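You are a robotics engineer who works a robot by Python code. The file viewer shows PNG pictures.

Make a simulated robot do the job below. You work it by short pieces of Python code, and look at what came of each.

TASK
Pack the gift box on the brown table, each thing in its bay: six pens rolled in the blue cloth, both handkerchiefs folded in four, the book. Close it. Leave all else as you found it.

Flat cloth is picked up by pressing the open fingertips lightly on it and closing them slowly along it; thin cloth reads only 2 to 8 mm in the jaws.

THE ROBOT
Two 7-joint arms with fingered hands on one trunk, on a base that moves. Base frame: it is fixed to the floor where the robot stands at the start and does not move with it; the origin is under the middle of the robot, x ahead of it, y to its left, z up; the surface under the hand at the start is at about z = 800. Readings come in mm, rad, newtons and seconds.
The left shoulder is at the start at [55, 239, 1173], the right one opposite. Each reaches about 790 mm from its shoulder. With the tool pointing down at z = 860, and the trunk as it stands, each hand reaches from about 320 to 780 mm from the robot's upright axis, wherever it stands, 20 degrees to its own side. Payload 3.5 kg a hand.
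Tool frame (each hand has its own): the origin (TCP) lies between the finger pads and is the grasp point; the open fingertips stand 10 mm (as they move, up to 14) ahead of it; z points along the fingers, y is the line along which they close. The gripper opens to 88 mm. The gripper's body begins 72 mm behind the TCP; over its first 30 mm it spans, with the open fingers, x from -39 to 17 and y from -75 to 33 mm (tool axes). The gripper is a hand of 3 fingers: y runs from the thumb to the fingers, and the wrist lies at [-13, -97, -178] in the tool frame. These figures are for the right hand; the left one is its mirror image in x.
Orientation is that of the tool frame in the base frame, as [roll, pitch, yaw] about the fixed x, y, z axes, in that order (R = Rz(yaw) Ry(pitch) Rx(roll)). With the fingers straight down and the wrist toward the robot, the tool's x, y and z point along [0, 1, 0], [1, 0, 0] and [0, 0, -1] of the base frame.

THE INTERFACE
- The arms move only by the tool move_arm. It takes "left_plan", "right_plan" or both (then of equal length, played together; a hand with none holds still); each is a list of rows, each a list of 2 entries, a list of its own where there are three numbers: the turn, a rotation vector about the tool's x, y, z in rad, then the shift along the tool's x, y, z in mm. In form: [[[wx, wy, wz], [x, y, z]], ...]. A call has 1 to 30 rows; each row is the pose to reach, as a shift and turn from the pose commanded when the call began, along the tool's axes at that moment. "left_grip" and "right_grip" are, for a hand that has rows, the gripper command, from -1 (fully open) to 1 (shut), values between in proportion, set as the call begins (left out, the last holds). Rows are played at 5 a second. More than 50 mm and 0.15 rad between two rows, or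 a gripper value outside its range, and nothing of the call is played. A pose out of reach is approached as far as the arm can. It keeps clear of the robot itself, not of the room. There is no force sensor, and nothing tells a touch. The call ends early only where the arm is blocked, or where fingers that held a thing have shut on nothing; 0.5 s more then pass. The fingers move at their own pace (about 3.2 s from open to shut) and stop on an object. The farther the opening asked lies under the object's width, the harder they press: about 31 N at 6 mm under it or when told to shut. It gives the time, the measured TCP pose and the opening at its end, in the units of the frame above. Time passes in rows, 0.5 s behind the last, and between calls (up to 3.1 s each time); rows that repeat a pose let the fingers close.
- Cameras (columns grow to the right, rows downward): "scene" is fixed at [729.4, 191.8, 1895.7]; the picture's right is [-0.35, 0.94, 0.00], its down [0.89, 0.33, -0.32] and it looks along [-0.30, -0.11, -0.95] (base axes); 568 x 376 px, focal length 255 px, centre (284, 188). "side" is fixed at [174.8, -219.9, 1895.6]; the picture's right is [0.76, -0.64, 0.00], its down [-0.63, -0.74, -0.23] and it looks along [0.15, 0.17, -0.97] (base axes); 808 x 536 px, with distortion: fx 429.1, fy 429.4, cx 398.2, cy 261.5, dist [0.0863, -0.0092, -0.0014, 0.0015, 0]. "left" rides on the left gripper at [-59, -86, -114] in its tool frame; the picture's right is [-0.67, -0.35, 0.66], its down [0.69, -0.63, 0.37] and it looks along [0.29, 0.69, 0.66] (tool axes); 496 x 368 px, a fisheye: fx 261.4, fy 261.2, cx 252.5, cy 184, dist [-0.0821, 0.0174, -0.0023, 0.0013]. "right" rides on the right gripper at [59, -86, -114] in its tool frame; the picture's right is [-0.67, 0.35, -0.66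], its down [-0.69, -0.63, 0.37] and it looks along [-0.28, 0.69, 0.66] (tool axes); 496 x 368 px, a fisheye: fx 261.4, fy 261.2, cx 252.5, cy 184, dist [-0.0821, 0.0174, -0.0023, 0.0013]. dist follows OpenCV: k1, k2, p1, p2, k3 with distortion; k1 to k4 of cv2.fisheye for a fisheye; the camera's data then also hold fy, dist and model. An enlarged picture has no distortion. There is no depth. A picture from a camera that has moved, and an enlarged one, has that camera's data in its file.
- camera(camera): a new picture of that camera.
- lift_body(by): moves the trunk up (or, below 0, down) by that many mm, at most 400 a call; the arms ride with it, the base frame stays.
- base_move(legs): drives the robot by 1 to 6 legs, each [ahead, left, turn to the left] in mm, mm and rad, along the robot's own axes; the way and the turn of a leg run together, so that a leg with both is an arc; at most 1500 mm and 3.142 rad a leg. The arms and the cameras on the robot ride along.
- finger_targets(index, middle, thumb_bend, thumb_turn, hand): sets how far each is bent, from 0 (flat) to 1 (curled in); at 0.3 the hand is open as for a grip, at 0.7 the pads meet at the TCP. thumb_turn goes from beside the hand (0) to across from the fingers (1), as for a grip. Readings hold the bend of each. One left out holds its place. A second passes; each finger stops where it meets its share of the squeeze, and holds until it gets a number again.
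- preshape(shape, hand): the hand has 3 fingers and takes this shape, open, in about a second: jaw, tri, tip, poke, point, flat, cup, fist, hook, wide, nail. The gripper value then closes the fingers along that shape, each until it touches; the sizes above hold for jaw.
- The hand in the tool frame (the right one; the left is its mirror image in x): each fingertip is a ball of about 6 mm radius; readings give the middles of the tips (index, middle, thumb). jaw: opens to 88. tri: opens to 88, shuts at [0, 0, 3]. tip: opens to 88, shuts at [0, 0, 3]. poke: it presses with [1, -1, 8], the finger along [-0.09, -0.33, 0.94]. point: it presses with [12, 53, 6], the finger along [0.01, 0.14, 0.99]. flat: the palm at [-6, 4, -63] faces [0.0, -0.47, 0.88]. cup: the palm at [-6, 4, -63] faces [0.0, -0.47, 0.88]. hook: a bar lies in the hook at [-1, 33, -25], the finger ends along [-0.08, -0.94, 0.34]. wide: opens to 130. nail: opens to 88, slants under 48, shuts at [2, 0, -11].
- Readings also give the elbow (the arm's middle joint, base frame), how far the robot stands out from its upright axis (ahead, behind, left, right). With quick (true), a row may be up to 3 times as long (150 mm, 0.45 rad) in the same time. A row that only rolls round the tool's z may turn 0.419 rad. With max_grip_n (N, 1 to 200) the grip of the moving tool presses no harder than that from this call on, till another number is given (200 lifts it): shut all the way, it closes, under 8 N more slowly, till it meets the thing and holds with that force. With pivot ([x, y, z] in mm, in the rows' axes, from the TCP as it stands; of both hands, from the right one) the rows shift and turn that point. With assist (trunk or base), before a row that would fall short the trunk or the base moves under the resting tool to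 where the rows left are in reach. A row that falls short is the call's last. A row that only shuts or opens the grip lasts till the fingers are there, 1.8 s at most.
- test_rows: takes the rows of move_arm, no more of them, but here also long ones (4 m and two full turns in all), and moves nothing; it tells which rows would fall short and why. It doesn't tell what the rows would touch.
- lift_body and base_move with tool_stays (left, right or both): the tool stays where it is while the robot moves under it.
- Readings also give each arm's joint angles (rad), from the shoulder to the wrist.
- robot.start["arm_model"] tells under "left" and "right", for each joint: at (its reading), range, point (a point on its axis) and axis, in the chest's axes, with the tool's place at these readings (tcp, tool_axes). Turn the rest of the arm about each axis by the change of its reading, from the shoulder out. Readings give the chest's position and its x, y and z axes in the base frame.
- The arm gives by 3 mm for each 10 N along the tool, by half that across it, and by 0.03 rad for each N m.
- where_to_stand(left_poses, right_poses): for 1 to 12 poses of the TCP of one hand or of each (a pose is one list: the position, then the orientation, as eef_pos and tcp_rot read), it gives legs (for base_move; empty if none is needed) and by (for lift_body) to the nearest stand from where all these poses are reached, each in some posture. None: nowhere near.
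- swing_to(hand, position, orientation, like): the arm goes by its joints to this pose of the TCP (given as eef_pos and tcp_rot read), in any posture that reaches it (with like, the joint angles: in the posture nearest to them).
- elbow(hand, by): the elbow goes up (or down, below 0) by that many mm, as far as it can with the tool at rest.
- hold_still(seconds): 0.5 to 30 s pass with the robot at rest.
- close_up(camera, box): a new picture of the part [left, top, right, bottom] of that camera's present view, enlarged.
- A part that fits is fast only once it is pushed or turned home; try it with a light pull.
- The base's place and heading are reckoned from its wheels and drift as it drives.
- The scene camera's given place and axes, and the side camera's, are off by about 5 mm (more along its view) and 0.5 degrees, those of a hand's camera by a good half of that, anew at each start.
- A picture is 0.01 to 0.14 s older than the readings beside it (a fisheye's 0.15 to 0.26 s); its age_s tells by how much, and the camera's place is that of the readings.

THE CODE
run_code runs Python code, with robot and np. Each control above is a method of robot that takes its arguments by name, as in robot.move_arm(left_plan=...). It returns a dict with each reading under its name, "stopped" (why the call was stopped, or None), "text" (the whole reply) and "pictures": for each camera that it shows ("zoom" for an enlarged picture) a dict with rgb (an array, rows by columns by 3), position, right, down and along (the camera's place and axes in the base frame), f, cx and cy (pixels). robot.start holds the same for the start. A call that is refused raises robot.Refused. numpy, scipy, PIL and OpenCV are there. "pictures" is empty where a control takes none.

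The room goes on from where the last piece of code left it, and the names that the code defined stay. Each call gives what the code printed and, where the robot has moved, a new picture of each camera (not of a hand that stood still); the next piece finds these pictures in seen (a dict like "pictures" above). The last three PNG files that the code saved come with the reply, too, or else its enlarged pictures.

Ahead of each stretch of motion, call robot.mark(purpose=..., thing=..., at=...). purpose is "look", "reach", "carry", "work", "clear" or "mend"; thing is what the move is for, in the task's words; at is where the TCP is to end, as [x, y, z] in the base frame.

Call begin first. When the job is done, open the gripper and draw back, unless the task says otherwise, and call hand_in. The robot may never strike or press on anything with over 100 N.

Request:
begin()

```text
The code runs in /workdir/runs/start0.
clock: 0.0
left_eef_pos: [498.9, 211.4, 955.6]
left_tcp_rot: [-3.14, 0.0, 1.571]
left_opening: 87.8
left_shape: jaw
left_bend: [0.3, 0.3, 0.3, 0.97]
left_fingertips: [[-5.1, 48.8, 1.8], [9.2, 49.8, 2.9], [-0.1, -49.8, 1.4]]
left_joint angles: [0.606, -0.054, 0.185, 2.073, 0.808, -2.403, 0.846]
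left_elbow: [213.0, 209.0, 916.0]
right_eef_pos: [454.4, -225.5, 967.7]
right_tcp_rot: [-3.14, -0.002, 1.571]
right_opening: 87.8
right_shape: jaw
right_bend: [0.3, 0.3, 0.3, 0.97]
right_fingertips: [[5.5, 48.3, 1.9], [-9.3, 50.2, 3.9], [-0.4, -49.9, 0.8]]
right_joint angles: [0.527, 0.55, -0.134, 2.257, 1.367, -2.419, 1.491]
right_elbow: [201.0, -378.0, 947.0]
trunk travel left (down, up): [-250.0, 204.0]
robot x, y, heading: [0.7, 1.7, -0.0]
stands out: [560.0, 230.0, 300.0, 450.0]
chest position: [5.2, -0.3, 1176.6]
chest axes: [[0.9936, 0.0, -0.1128], [0.0, 1.0, 0.0002], [0.1128, -0.0002, 0.9936]]
at 0 s; pictures: scene, right, left, side
```

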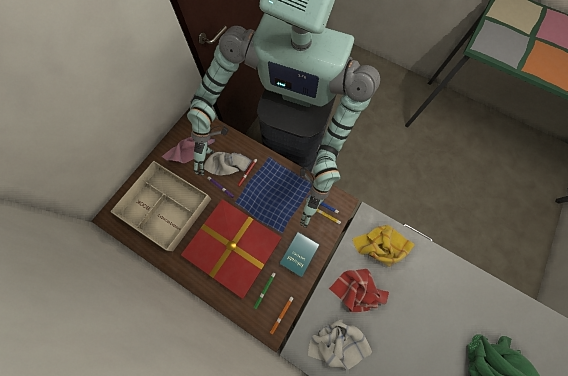

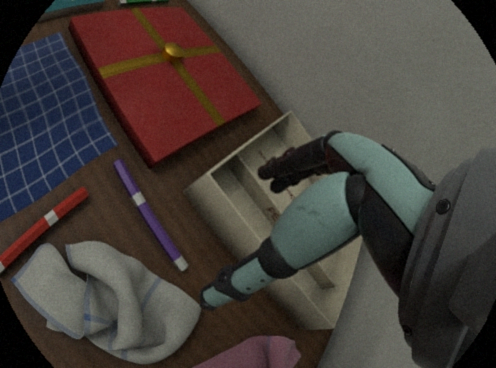

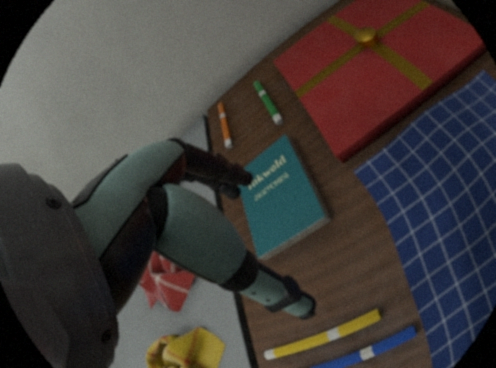

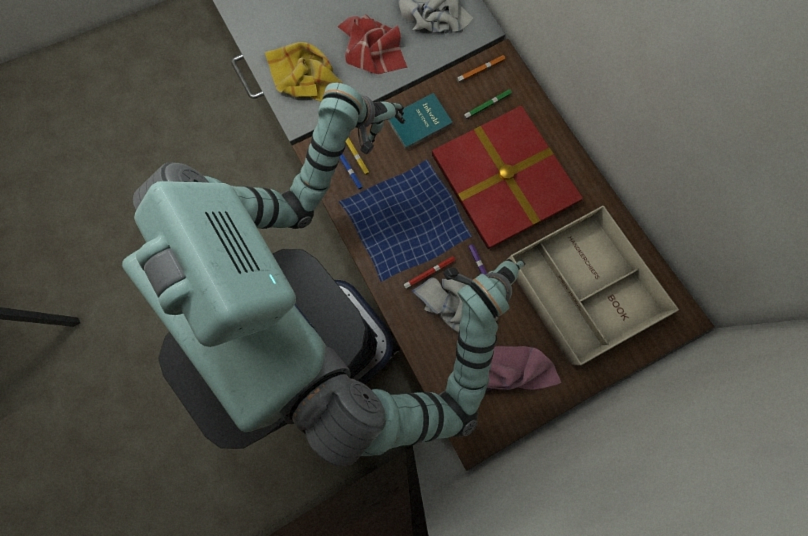

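```python
import numpy as np, cv2
from PIL import Image
print(robot.start.keys())
for k,v in robot.start['pictures'].items():
    print(k,{a:(b if a!='rgb' else b.shape) for a,b in v.items()})
print(robot.start['arm_model'])
r=robot.close_up(camera='side',box=[490,190,700,380])
Image.fromarray(r['pictures']['zoom']['rgb']).save('a.png')
print({a:(b if a!='rgb' else b.shape) for a,b in r['pictures']['zoom'].items()})
r=robot.close_up(camera='side',box=[310,30,590,300])
Image.fromarray(r['pictures']['zoom']['rgb']).save('b.png')
r=robot.close_up(camera='scene',box=[90,110,370,360])
Image.fromarray(r['pictures']['zoom']['rgb']).save('c.png')
```

```text
dict_keys(['stopped', 'text', 'clock', 'left_eef_pos', 'left_tcp_rot', 'left_opening', 'left_shape', 'left_bend', 'left_fingertips', 'left_joint angles', 'left_elbow', 'right_eef_pos', 'right_tcp_rot', 'right_opening', 'right_shape', 'right_bend', 'right_fingertips', 'right_joint angles', 'right_elbow', 'trunk travel left (down, up)', 'robot x, y, heading', 'stands out', 'chest position', 'chest axes', 'pictures', 'arm_model'])
scene {'position': array([ 729.4,  191.8, 1895.7]), 'right': array([-0.3499,  0.9368,  0.    ]), 'down': array([ 0.8888,  0.332 , -0.3161]), 'along': array([-0.2961, -0.1106, -0.9487]), 'f': 255.0, 'cx': 284.0, 'cy': 188.0, 'age_s': 0.104, 'rgb': (376, 568, 3)}
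right {'position': array([ 367.9, -165.9, 1082.1]), 'right': array([ 0.3506, -0.6705,  0.6539]), 'down': array([-0.6299, -0.6855, -0.3652]), 'along': array([ 0.6931, -0.2838, -0.6626]), 'f': 261.4, 'cx': 252.5, 'cy': 184.0, 'fy': 261.2, 'dist': array([-0.0821,  0.0174, -0.0023,  0.0013]), 'model': 'fisheye', 'age_s': 0.204, 'rgb': (368, 496, 3)}
left {'position': array([ 413.1,  152.9, 1069.3]), 'right': array([-0.3503, -0.67  , -0.6545]), 'down': array([-0.6305,  0.6854, -0.3642]), 'along': array([ 0.6927,  0.2851, -0.6625]), 'f': 261.4, 'cx': 252.5, 'cy': 184.0, 'fy': 261.2, 'dist': array([-0.0821,  0.0174, -0.0023,  0.0013]), 'model': 'fisheye', 'age_s': 0.217, 'rgb': (368, 496, 3)}
side {'position': array([ 174.8, -219.9, 1895.6]), 'right': array([ 0.7646, -0.6446,  0.    ]), 'down': array([-0.6279, -0.7448, -0.2256]), 'along': array([ 0.1454,  0.1725, -0.9742]), 'f': 429.1, 'cx': 398.2, 'cy': 261.5, 'fy': 429.4, 'dist': array([ 0.0863, -0.0092, -0.0014,  0.0015,  0.    ]), 'model': 'radial', 'age_s': 0.074, 'rgb': (536, 808, 3)}
{'left': {'at': [0.60493, -0.05358, 0.18448, 2.07432, 0.80896, -2.40262, 0.84631], 'range': [[-1.15192, 2.96706], [-0.40143, 2.56563], [-2.56563, 2.56563], [0.03491, 2.51327], [-2.86234, 2.86234], [-2.86234, 2.86234], [-3.00197, 3.00197]], 'point': [[38.7, 173.3, -1.7], [50.0, 239.6, 1.7], [98.3, 230.3, -74.1], [235.4, 209.0, -235.4], [304.7, 212.4, -169.1], [398.3, 224.6, 0.8], [436.1, 224.5, -39.1]], 'axis': [[0.0003, -0.9554, -0.2953], [0.8218, -0.168, 0.5444], [-0.5346, 0.103, 0.8388], [-0.0428, -0.9946, 0.0948], [-0.4813, -0.0626, -0.8743], [-0.8148, -0.5738, -0.0824], [-0.6875, 0.0003, 0.7262]], 'slides': [False, False, False, False, False, False, False], 'tcp': [514.4, 211.8, -165.0], 'tool_axes': [[0.0001, 1.0, -0.0003], [0.9937, -0.0001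, 0.112], [0.112, -0.0003, -0.9937]]}, 'right': {'at': [0.52657, 0.55048, -0.13387, 2.25601, 1.36624, -2.4185, 1.49051], 'range': [[-1.15192, 2.96706], [-0.40143, 2.56563], [-2.56563, 2.56563], [0.03491, 2.51327], [-2.86234, 2.86234], [-2.86234, 2.86234], [-3.00197, 3.00197]], 'point': [[38.7, -172.7, -1.6], [48.7, -239.3, 1.0], [92.8, -283.1, -64.6], [220.8, -377.7, -205.8], [281.2, -337.1, -143.3], [352.6, -238.0, 7.9], [390.4, -237.9, -32.0]], 'axis': [[-0.0004, -0.9553, 0.2957], [-0.8639, -0.1486, -0.4812], [0.4878, -0.4845, -0.7262], [-0.0088, -0.8345, 0.5509], [0.3672, 0.5097, 0.778], [0.9707, -0.0692, 0.23], [0.6874, 0.0012, -0.7262]], 'slides': [False, False, False, False, False, False, False], 'tcp': [468.8, -225.0, -157.9], 'tool_axes': [[-0.0005, 1.0, 0.0011], [0.9937, 0.0004, 0.1119], [0.1119, 0.0011, -0.9937]]}}
{'position': array([ 174.8, -219.9, 1895.6]), 'right': array([ 0.7646, -0.6446,  0.    ]), 'down': array([-0.6279, -0.7448, -0.2256]), 'along': array([ 0.1454,  0.1725, -0.9742]), 'f': 1227.9, 'cx': -140.9, 'cy': 202.8, 'age_s': 0.074, 'rgb': (539, 808, 3)}
at 0 s; pictures: a.png, b.png, c.png
```

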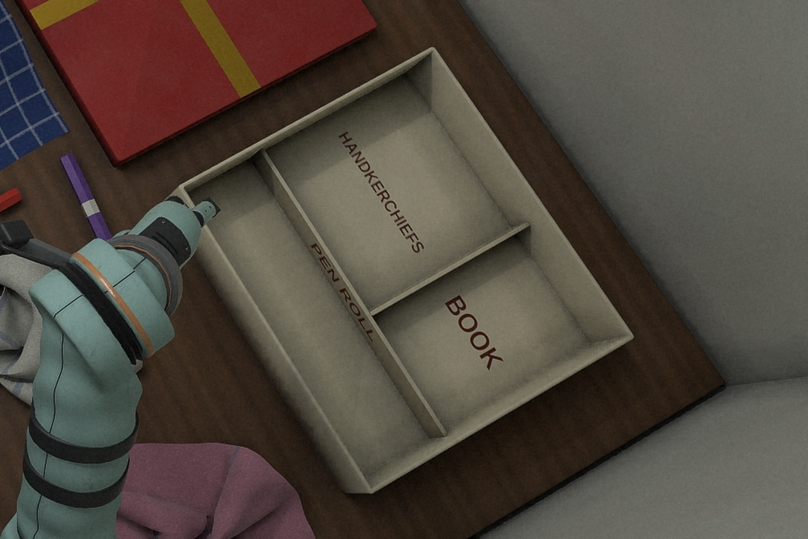

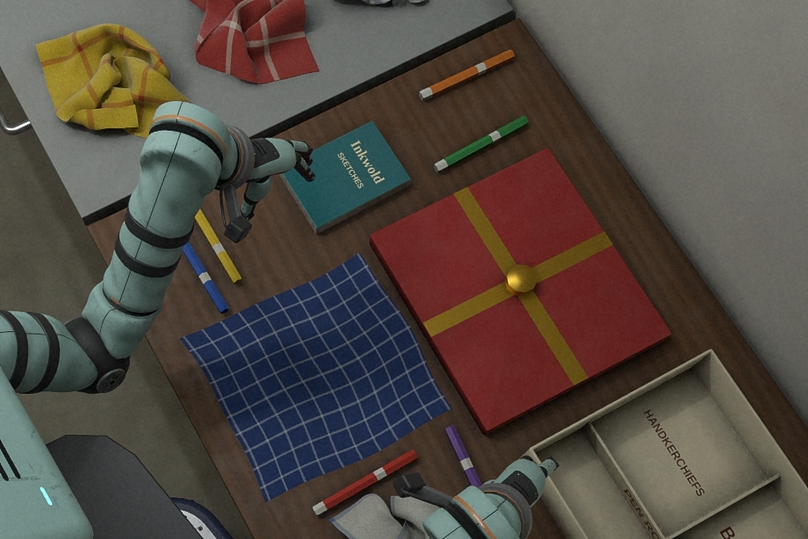

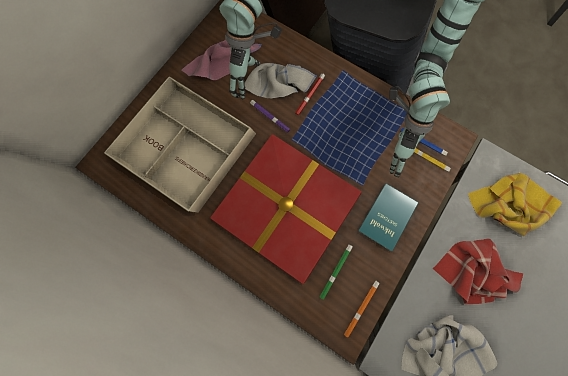

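```python
from scipy.spatial.transform import Rotation as Rot
def proj(c,P):
    P=np.asarray(P,float); d=P-c['position']
    x=d@c['right']; y=d@c['down']; z=d@c['along']
    m=c.get('model'); fy=c.get('fy',c['f'])
    if m=='fisheye':
        r=np.hypot(x,y)+1e-9; th=np.arctan2(r,z); k=c['dist']
        td=th*(1+k[0]*th**2+k[1]*th**4+k[2]*th**6+k[3]*th**8)
        a=x/r*td; b=y/r*td
    else:
        a=x/z; b=y/z
        if m=='radial':
            k1,k2,p1,p2,k3=c['dist']; r2=a*a+b*b; s=1+k1*r2+k2*r2**2+k3*r2**3
            a,b=a*s+2*p1*a*b+p2*(r2+2*a*a), b*s+p1*(r2+2*b*b)+2*p2*a*b
    return np.stack([c['f']*a+c['cx'],fy*b+c['cy']],-1)
def ray(c,uv):
    u,v=uv; fy=c.get('fy',c['f']); m=c.get('model')
    K=np.array([[c['f'],0,c['cx']],[0,fy,c['cy']],[0,0,1]])
    p=np.array([[[u,v]]],float)
    if m=='fisheye':
        a=(u-c['cx'])/c['f']; b=(v-c['cy'])/fy; td=np.hypot(a,b)+1e-9; th=td;k=c['dist']
        for i in range(30): th=td/(1+k[0]*th**2+k[1]*th**4+k[2]*th**6+k[3]*th**8)
        d=np.array([a/td*np.sin(th),b/td*np.sin(th),np.cos(th)])
    elif m=='radial':
        a,b=cv2.undistortPoints(p,K,np.array(c['dist']))[0,0]; d=np.array([a,b,1])
    else: d=np.array([(u-c['cx'])/c['f'],(v-c['cy'])/fy,1])
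    d=d[0]*c['right']+d[1]*c['down']+d[2]*c['along']
    return d/np.linalg.norm(d)
def onz(c,uv,z):
    d=ray(c,uv); return c['position']+d*(z-c['position'][2])/d[2]
def tri(*obs):
    A=np.zeros((3,3)); b=np.zeros(3)
    for c,uv in obs:
        d=ray(c,uv); M=np.eye(3)-np.outer(d,d); A+=M; b+=M@c['position']
    p=np.linalg.solve(A,b)
    return p.round(1),[round(float(np.linalg.norm(np.cross(p-c['position'],ray(c,uv)))),1) for c,uv in obs]
def ortho(c,xr,yr,z,s=1.0,grid=50,name=None,gain=1.3):
    # picture: up = +x, left = +y
    xs=np.arange(xr[1],xr[0],-1/s); ys=np.arange(yr[1],yr[0],-1/s)
    X,Y=np.meshgrid(xs,ys,indexing='ij')
    uv=proj(c,np.stack([X,Y,np.full_like(X,z)],-1)).astype(np.float32)
    im=cv2.remap(c['rgb'],uv[...,0],uv[...,1],cv2.INTER_CUBIC)
    im=np.clip(im*gain,0,255).astype(np.uint8)
    if grid:
        ov=im.copy()
        for x in range(int(np.ceil(xr[0]/grid))*grid,int(xr[1]),grid):
            r=int(round((xr[1]-x)*s)); cv2.line(ov,(0,r),(im.shape[1],r),(255,255,255),1)
        for y in range(int(np.ceil(yr[0]/grid))*grid,int(yr[1]),grid):
            q=int(round((yr[1]-y)*s)); cv2.line(ov,(q,0),(q,im.shape[0]),(255,255,255),1)
        im=cv2.addWeighted(im,0.8,ov,0.2,0)
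        for x in range(int(np.ceil(xr[0]/grid))*grid,int(xr[1]),grid):
            r=int(round((xr[1]-x)*s)); cv2.putText(im,str(x),(2,r-2),0,0.4,(255,255,0),1)
        for y in range(int(np.ceil(yr[0]/grid))*grid,int(yr[1]),grid):
            q=int(round((yr[1]-y)*s)); cv2.putText(im,str(y),(q+2,12),0,0.4,(255,255,0),1)
    if name: Image.fromarray(im).save(name)
    return im
def zoom(cam,box):
    return robot.close_up(camera=cam,box=[int(b) for b in box])['pictures']['zoom']
def zoomat(cam,xr,yr,z=800,c=None):
    if c is None: c=robot.start['pictures'][cam] if cam in('side','scene') else robot.camera(camera=cam)['pictures'][cam]
    uv=proj(c,[[x,y,z] for x in xr for y in yr])
    H,W=c['rgb'].shape[:2]
    return zoom(cam,[max(0,uv[:,0].min()),max(0,uv[:,1].min()),min(W,uv[:,0].max()),min(H,uv[:,1].max())])
def top(cam,xr,yr,z=800,s=2,name=None,grid=50,gain=1.3):
    c=zoomat(cam,xr,yr,z); ortho(c,xr,yr,z,s,grid,name,gain); return c
def mosaic(cam,xr,yr,z=800,s=1.3,name=None,tile=220,grid=50,gain=1.4):
    nx=int(np.ceil((xr[1]-xr[0])/tile)); ny=int(np.ceil((yr[1]-yr[0])/tile))
    xs=np.arange(xr[1],xr[0],-1/s); ys=np.arange(yr[1],yr[0],-1/s)
    X,Y=np.meshgrid(xs,ys,indexing='ij'); im=np.zeros(X.shape+(3,),np.uint8)
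    ex=np.linspace(xr[0],xr[1],nx+1); ey=np.linspace(yr[0],yr[1],ny+1)
    for i in range(nx):
        for j in range(ny):
            c=zoomat(cam,[ex[i]-8,ex[i+1]+8],[ey[j]-8,ey[j+1]+8],z)
            t=ortho(c,xr,yr,z,s,0,None,gain)
            m=(X>=ex[i])&(X<=ex[i+1])&(Y>=ey[j])&(Y<=ey[j+1]); im[m]=t[m]
    if grid:
        ov=im.copy()
        gx=range(int(np.ceil(xr[0]/grid))*grid,int(xr[1]),grid); gy=range(int(np.ceil(yr[0]/grid))*grid,int(yr[1]),grid)
        for x in gx:
            r=int(round((xr[1]-x)*s)); cv2.line(ov,(0,r),(im.shape[1],r),(255,255,255),1)
        for y in gy:
            q=int(round((yr[1]-y)*s)); cv2.line(ov,(q,0),(q,im.shape[0]),(255,255,255),1)
        im=cv2.addWeighted(im,0.8,ov,0.2,0)
        for x in gx: cv2.putText(im,str(x),(2,int(round((xr[1]-x)*s))-2),0,0.4,(255,255,0),1)
        for y in gy: cv2.putText(im,str(y),(int(round((yr[1]-y)*s))+2,12),0,0.4,(255,255,0),1)
    if name: Image.fromarray(im).save(name)
    return im
m1=mosaic('side',[230,900],[-620,460],name='a.png',tile=340)
m2=mosaic('scene',[230,900],[-620,460],name='b.png',tile=340)
```

```text
at 0 s; pictures: a.png, b.png
```

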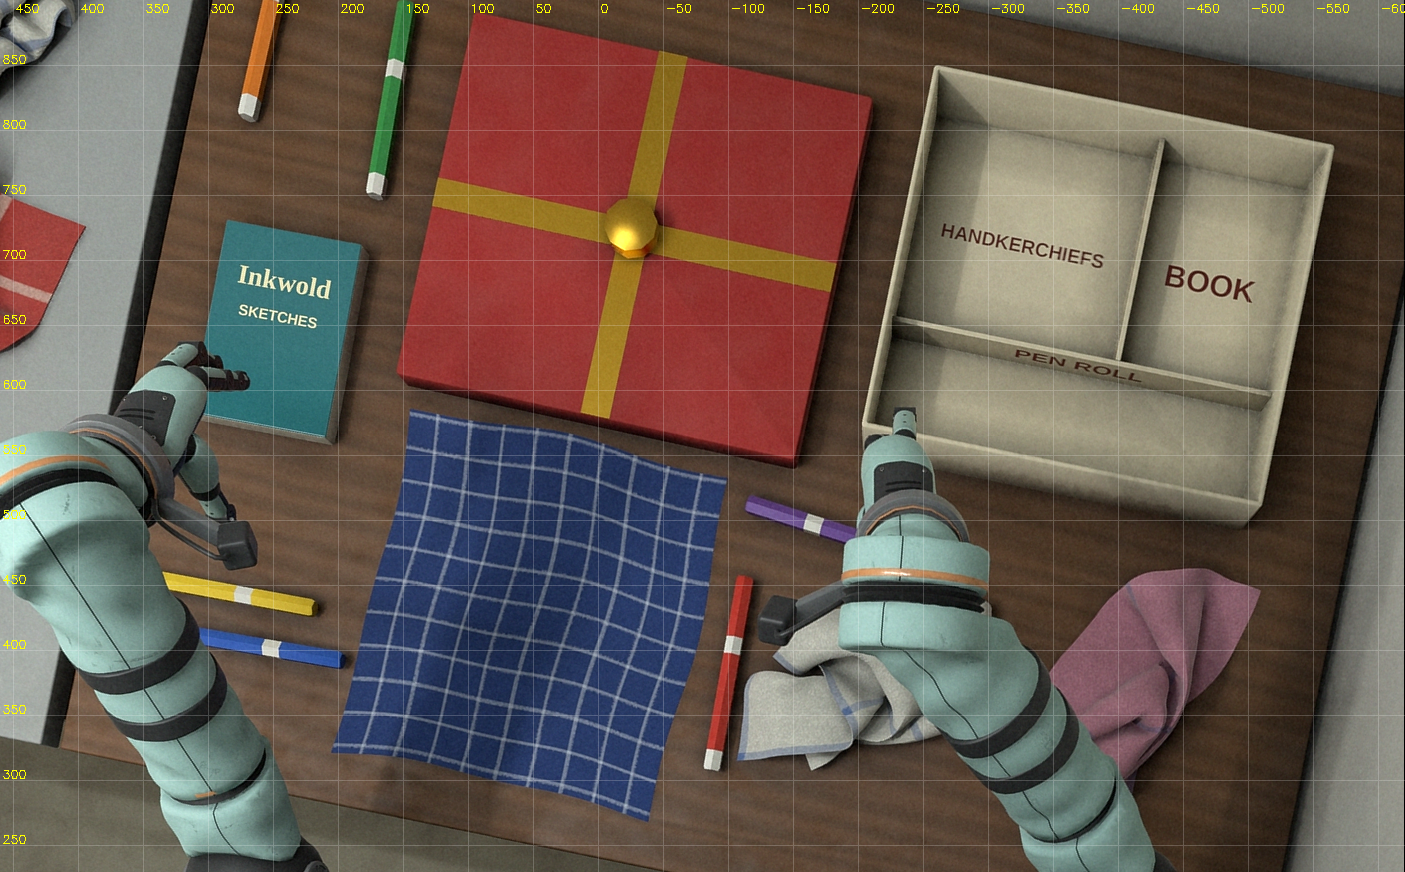

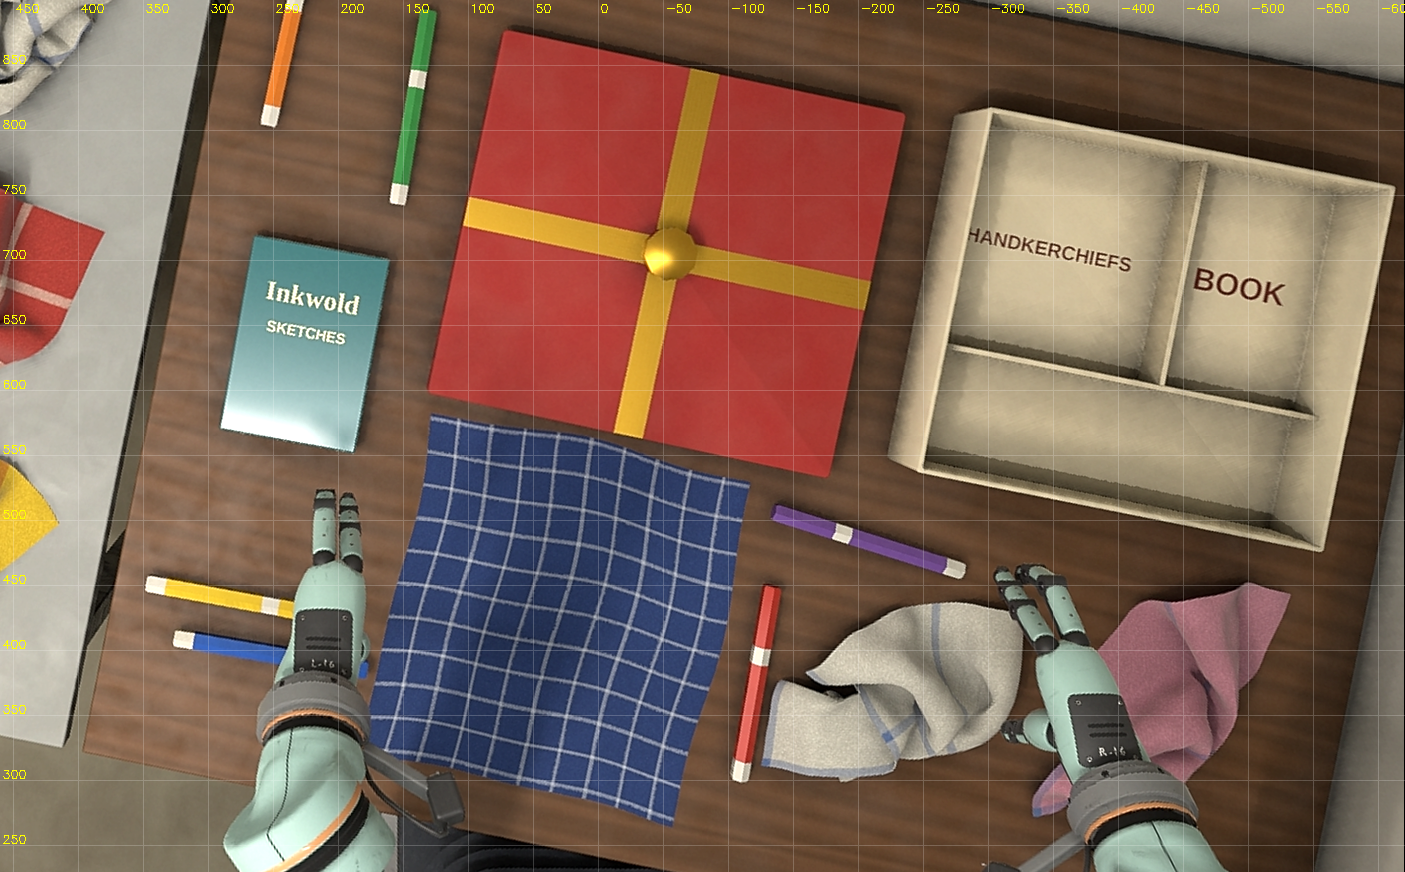

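```python
S0=robot.start['pictures']
ortho(S0['left'],[300,950],[-230,400],800,1.5,name='a.png',gain=1.7)
ortho(S0['right'],[250,900],[-560,150],800,1.5,name='b.png',gain=1.7)
def pose(r,h):
    return np.array(r[h+'_eef_pos'],float),Rot.from_euler('xyz',r[h+'_tcp_rot']).as_matrix()
ims=[]
ZT={}
for cam in('side','scene'):
  row=[]
  for h in('left','right'):
    p,R=pose(robot.start,h); tips=np.array(robot.start[h+'_fingertips'])@R.T+p
    uv=proj(S0[cam],tips); m=uv.mean(0); w=45 if cam=='side' else 30
    c=zoom(cam,[m[0]-w,m[1]-w*.66,m[0]+w,m[1]+w*.66]); ZT[cam,h]=c
    im=c['rgb'].copy()
    for q in proj(c,tips): cv2.circle(im,(int(q[0]),int(q[1])),3,(255,0,0),-1)
    print(cam,h,im.shape,proj(c,tips).round(0).tolist())
    row.append(cv2.copyMakeBorder(im,0,540-im.shape[0],0,808-im.shape[1],0))
  ims.append(np.hstack(row))
Image.fromarray(np.vstack(ims)).save('c.png')
```

```text
side left (539, 808, 3) [[517.0, 217.0], [485.0, 181.0], [221.0, 419.0]]
side right (539, 808, 3) [[486.0, 167.0], [532.0, 209.0], [206.0, 443.0]]
scene left (376, 568, 3) [[245.0, 264.0], [278.0, 279.0], [335.0, 41.0]]
scene right (376, 568, 3) [[269.0, 265.0], [236.0, 259.0], [358.0, 57.0]]
at 0 s; pictures: a.png, b.png, c.png
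```

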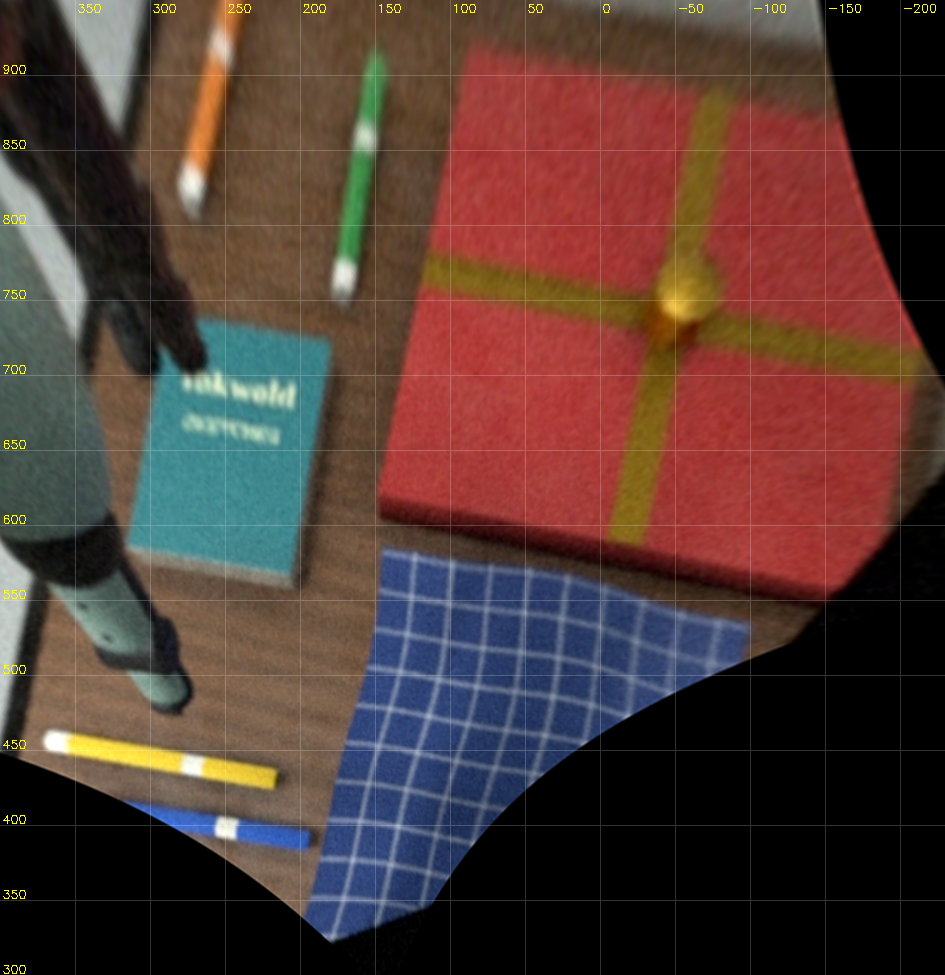

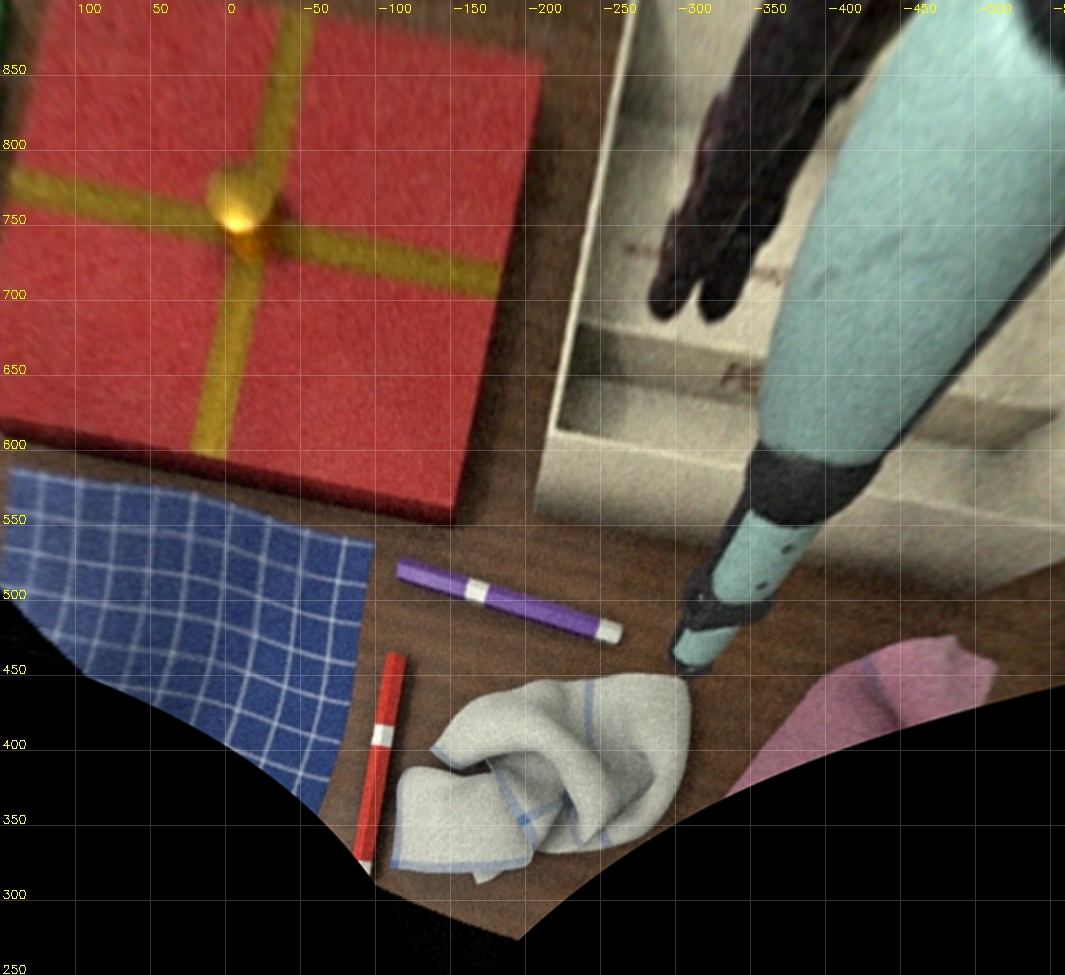

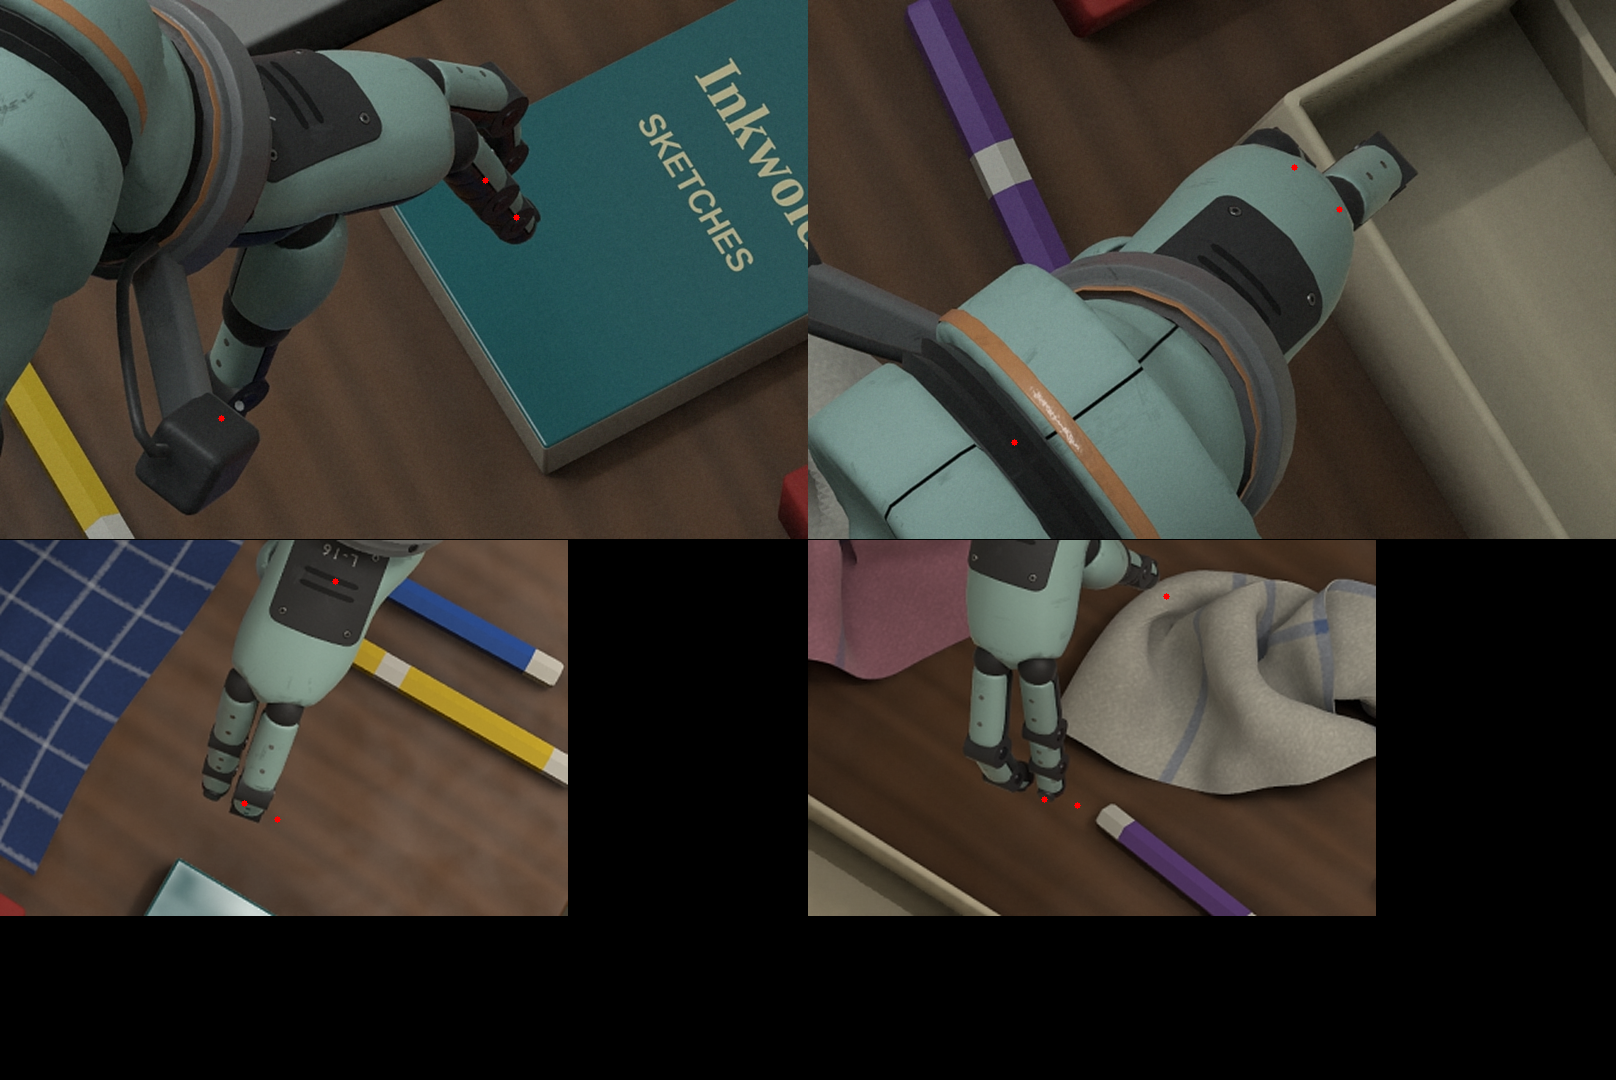

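```python
from scipy.optimize import least_squares
def o2w(cam,p):
    if cam in('side','scene'): return np.array([900-p[1]/1.3,460-p[0]/1.3,800])
    if cam=='left': return np.array([950-p[1]/1.5,400-p[0]/1.5,800])
    return np.array([900-p[1]/1.5,150-p[0]/1.5,800])
O={'clFL':dict(side=(410,410),scene=(430,415),left=(382,548),right=(10,468)),
'clFR':dict(side=(727,478),scene=(750,485),left=(749,624),right=(374,542)),
'clNR':dict(side=(648,821),scene=(672,826)),
'lidNL':dict(side=(397,373),scene=(428,389),left=(378,495)),
'lidNR':dict(side=(797,459),scene=(829,477),right=(456,505)),
'lidFL':dict(side=(473,14),scene=(504,30),left=(470,42)),
'lidFR':dict(side=(872,98),scene=(905,114),right=(544,64)),
'boxNL':dict(side=(863,424),scene=(921,470),right=(553,430)),
'boxFL':dict(side=(936,66),scene=(990,108)),
'boxFR':dict(side=(1334,146),scene=(1395,187)),
'boxNR':dict(side=(1262,503),scene=(1323,550)),
'divT':dict(side=(1119,359),scene=(1163,384)),
'divF':dict(side=(1163,140),scene=(1205,163)),
'divR':dict(side=(1270,394),scene=(1317,417)),
'bookFR':dict(side=(362,245),scene=(389,260),left=(332,342)),
'bookFL':dict(side=(227,220),scene=(254,236)),
'bookNR':dict(side=(331,437),scene=(354,451),left=(294,573)),
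'bookNL':dict(scene=(220,428),left=(128,546)),
'wh':dict(side=(737,760),scene=(761,765),right=(390,868)),
'pk':dict(side=(1260,590),scene=(1291,594)),
'purple':dict(side=(814,523),scene=(843,533),right=(477,592)),
'red':dict(side=(733,644),scene=(761,655),right=(382,735)),
'yellow':dict(side=(243,595),scene=(270,605),left=(192,765)),
'green':dict(side=(394,68),scene=(417,78),left=(365,138)),
'knob':dict(side=(630,223),scene=(670,253),left=(688,288),right=(239,196)),
'txtB':dict(side=(1254,303),scene=(1284,306)),
}
cams=['side','scene','left','right']
def corr(c,d):
    c=dict(c); R=Rot.from_rotvec(d[3:]).as_matrix()
    c['position']=c['position']+d[:3]
    for k in('right','down','along'): c[k]=R@c[k]
    return c
names=list(O)
UV={(n,k):proj(S0[k],o2w(k,p)) for n in names for k,p in O[n].items()}
P0=np.array([tri(*[(S0[k],UV[n,k]) for k in O[n]])[0] for n in names])
tipobs=[]
for cam,h,i,uv in [('scene','right',0,(240,243)),('scene','right',1,(210,235)),('scene','right',2,(337,32)),('side','left',0,(521,225))]:
    p,R=pose(robot.start,h); t=np.array(robot.start[h+'_fingertips'])[i]@R.T+p
    tipobs.append((cam,t,proj(S0[cam],onz(ZT[cam,h],uv,t[2]))))
def res(v):
    D=v[:24].reshape(4,6); P=v[24:].reshape(-1,3); C={k:corr(S0[k],D[i]) for i,k in enumerate(cams)}
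    r=[]
    for j,n in enumerate(names):
        for k in O[n]: r+=list((proj(C[k],P[j])-UV[n,k])/{'side':.3,'scene':.2,'left':.8,'right':.8}[k])
    for cam,t,uv in tipobs: r+=list((proj(C[cam],t)-uv)/.6)
    for i,k in enumerate(cams):
        a=(5,.0087) if i<2 else (2,.004)
        r+=list(D[i,:3]/a[0])+list(D[i,3:]/a[1])
    g=lambda n:P[names.index(n),2]
    for grp in(['lidNL','lidNR','lidFL','lidFR'],['boxNL','boxFL','boxFR','boxNR'],['bookFR','bookFL','bookNR','bookNL'],['purple','red','yellow','green'],['clFL','clFR','clNR']):
        m=np.mean([g(n) for n in grp]); r+=[(g(n)-m)/.5 for n in grp]
    return np.array(r)
sol=least_squares(res,np.r_[np.zeros(24),P0.ravel()],x_scale=np.r_[np.tile([1,1,1,.001,.001,.001],4),np.ones(P0.size)])
D=sol.x[:24].reshape(4,6); PP=dict(zip(names,sol.x[24:].reshape(-1,3)))
np.set_printoptions(suppress=True,precision=3,linewidth=150)
print(D, np.sqrt(np.mean(sol.fun**2)))
for n in names: print(n,PP[n].round(1))
CD={'side':D[0],'scene':D[1]}
```

```text
[[ 2.305 -1.92   1.809 -0.001 -0.001  0.008]
 [ 0.809  2.692  0.989  0.013 -0.003  0.004]
 [ 0.866  0.211  1.359 -0.001  0.001  0.   ]
 [-2.581  0.452  0.186  0.003  0.001 -0.   ]] 0.5073579140277231
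clFL [585.  145.1 802.1]
clFR [534.1 -99.2 802.5]
clNR [271.  -40.9 802.2]
lidNL [606.1 148.1 822.3]
lidNR [ 543.4 -153.8  822.7]
lidFL [877.7  92.4 822.7]
lidFR [ 815.9 -208.8  822.6]
boxNL [ 555.4 -205.5  862.7]
boxFL [ 816.7 -255.4  862.5]
boxFR [ 760.8 -545.3  862.5]
boxNR [ 500.1 -494.8  862.6]
divT [ 615.4 -394.7  835.4]
divF [ 779.3 -426.1  834.7]
divR [ 591.2 -508.4  833.7]
bookFR [704.5 177.4 816.8]
bookFL [722.3 280.  816.9]
bookNR [559.3 201.5 816.6]
bookNL [576.3 305.1 816.8]
wh [ 318.4 -108.8  801. ]
pk [ 452.4 -510.2  802.2]
purple [ 498.2 -167.2  810.7]
red [ 405.5 -105.9  810.8]
yellow [440.  267.7 810.8]
green [842.9 156.6 810.8]
knob [711.2 -29.9 839.4]
txtB [ 672.  -503.   804.8]
at 0 s; pictures: none, as the robot has not moved
```

```python
_zoom0=zoom
def zoom(cam,box):
    c=_zoom0(cam,box)
    return corr(c,CD[cam]) if cam in CD else c
def cam_(name):
    c=robot.camera(camera=name)['pictures'][name]
    return corr(c,CD[name]) if name in CD else c
def Rt(yaw=0,pitch=0,side=0):
    # yaw (deg): heading of tool y (thumb->fingers) from +x; pitch>0: fingers point ahead (wrist leans back); side>0: fingers point to the hand's left
    R0=np.array([[0,1,0],[1,0,0],[0,0,-1.]])
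    return Rot.from_euler('z',yaw,degrees=True).as_matrix()@Rot.from_euler('y',-pitch,degrees=True).as_matrix()@Rot.from_euler('x',side,degrees=True).as_matrix()@R0
def P6(p,R): return [float(a) for a in p]+[float(a) for a in Rot.from_matrix(R).as_euler('xyz')]
for nm,p,y in [('orange',(880,258,810),-100),('green',(820,160,810),-100),('orange80',(880,258,810),80),('orange-60',(880,258,810),-60),('book',(640,240,810),-100)]:
    try:
        r=robot.where_to_stand(left_poses=[P6(p,Rt(y))]); print(nm,r['text'])
    except Exception as e: print(nm,e)
mosaic('side',[700,1000],[50,350],z=808,s=3,name='a.png',tile=300)
mosaic('scene',[250,600],[-330,400],z=808,s=2,name='b.png',tile=250)
Image.fromarray(zoom('side',[250,200,480,480])['rgb']).save('c.png')
```

```text
orange legs: [[150.0, 225.0, 0.0], [0.0, 0.0, -1.047]]
by: -100.0
green legs: [[150.0, 225.0, 0.0], [0.0, 0.0, -1.047]]
by: -100.0
orange80 legs: [[150.0, 225.0, 0.0], [0.0, 0.0, -1.047]]
by: -100.0
orange-60 legs: [[150.0, 225.0, 0.0], [0.0, 0.0, -1.047]]
by: -100.0
book legs: [[150.0, 0.0, 0.0]]
by: -100.0
at 0 s; pictures: scene, side, a.png, b.png, c.png
```

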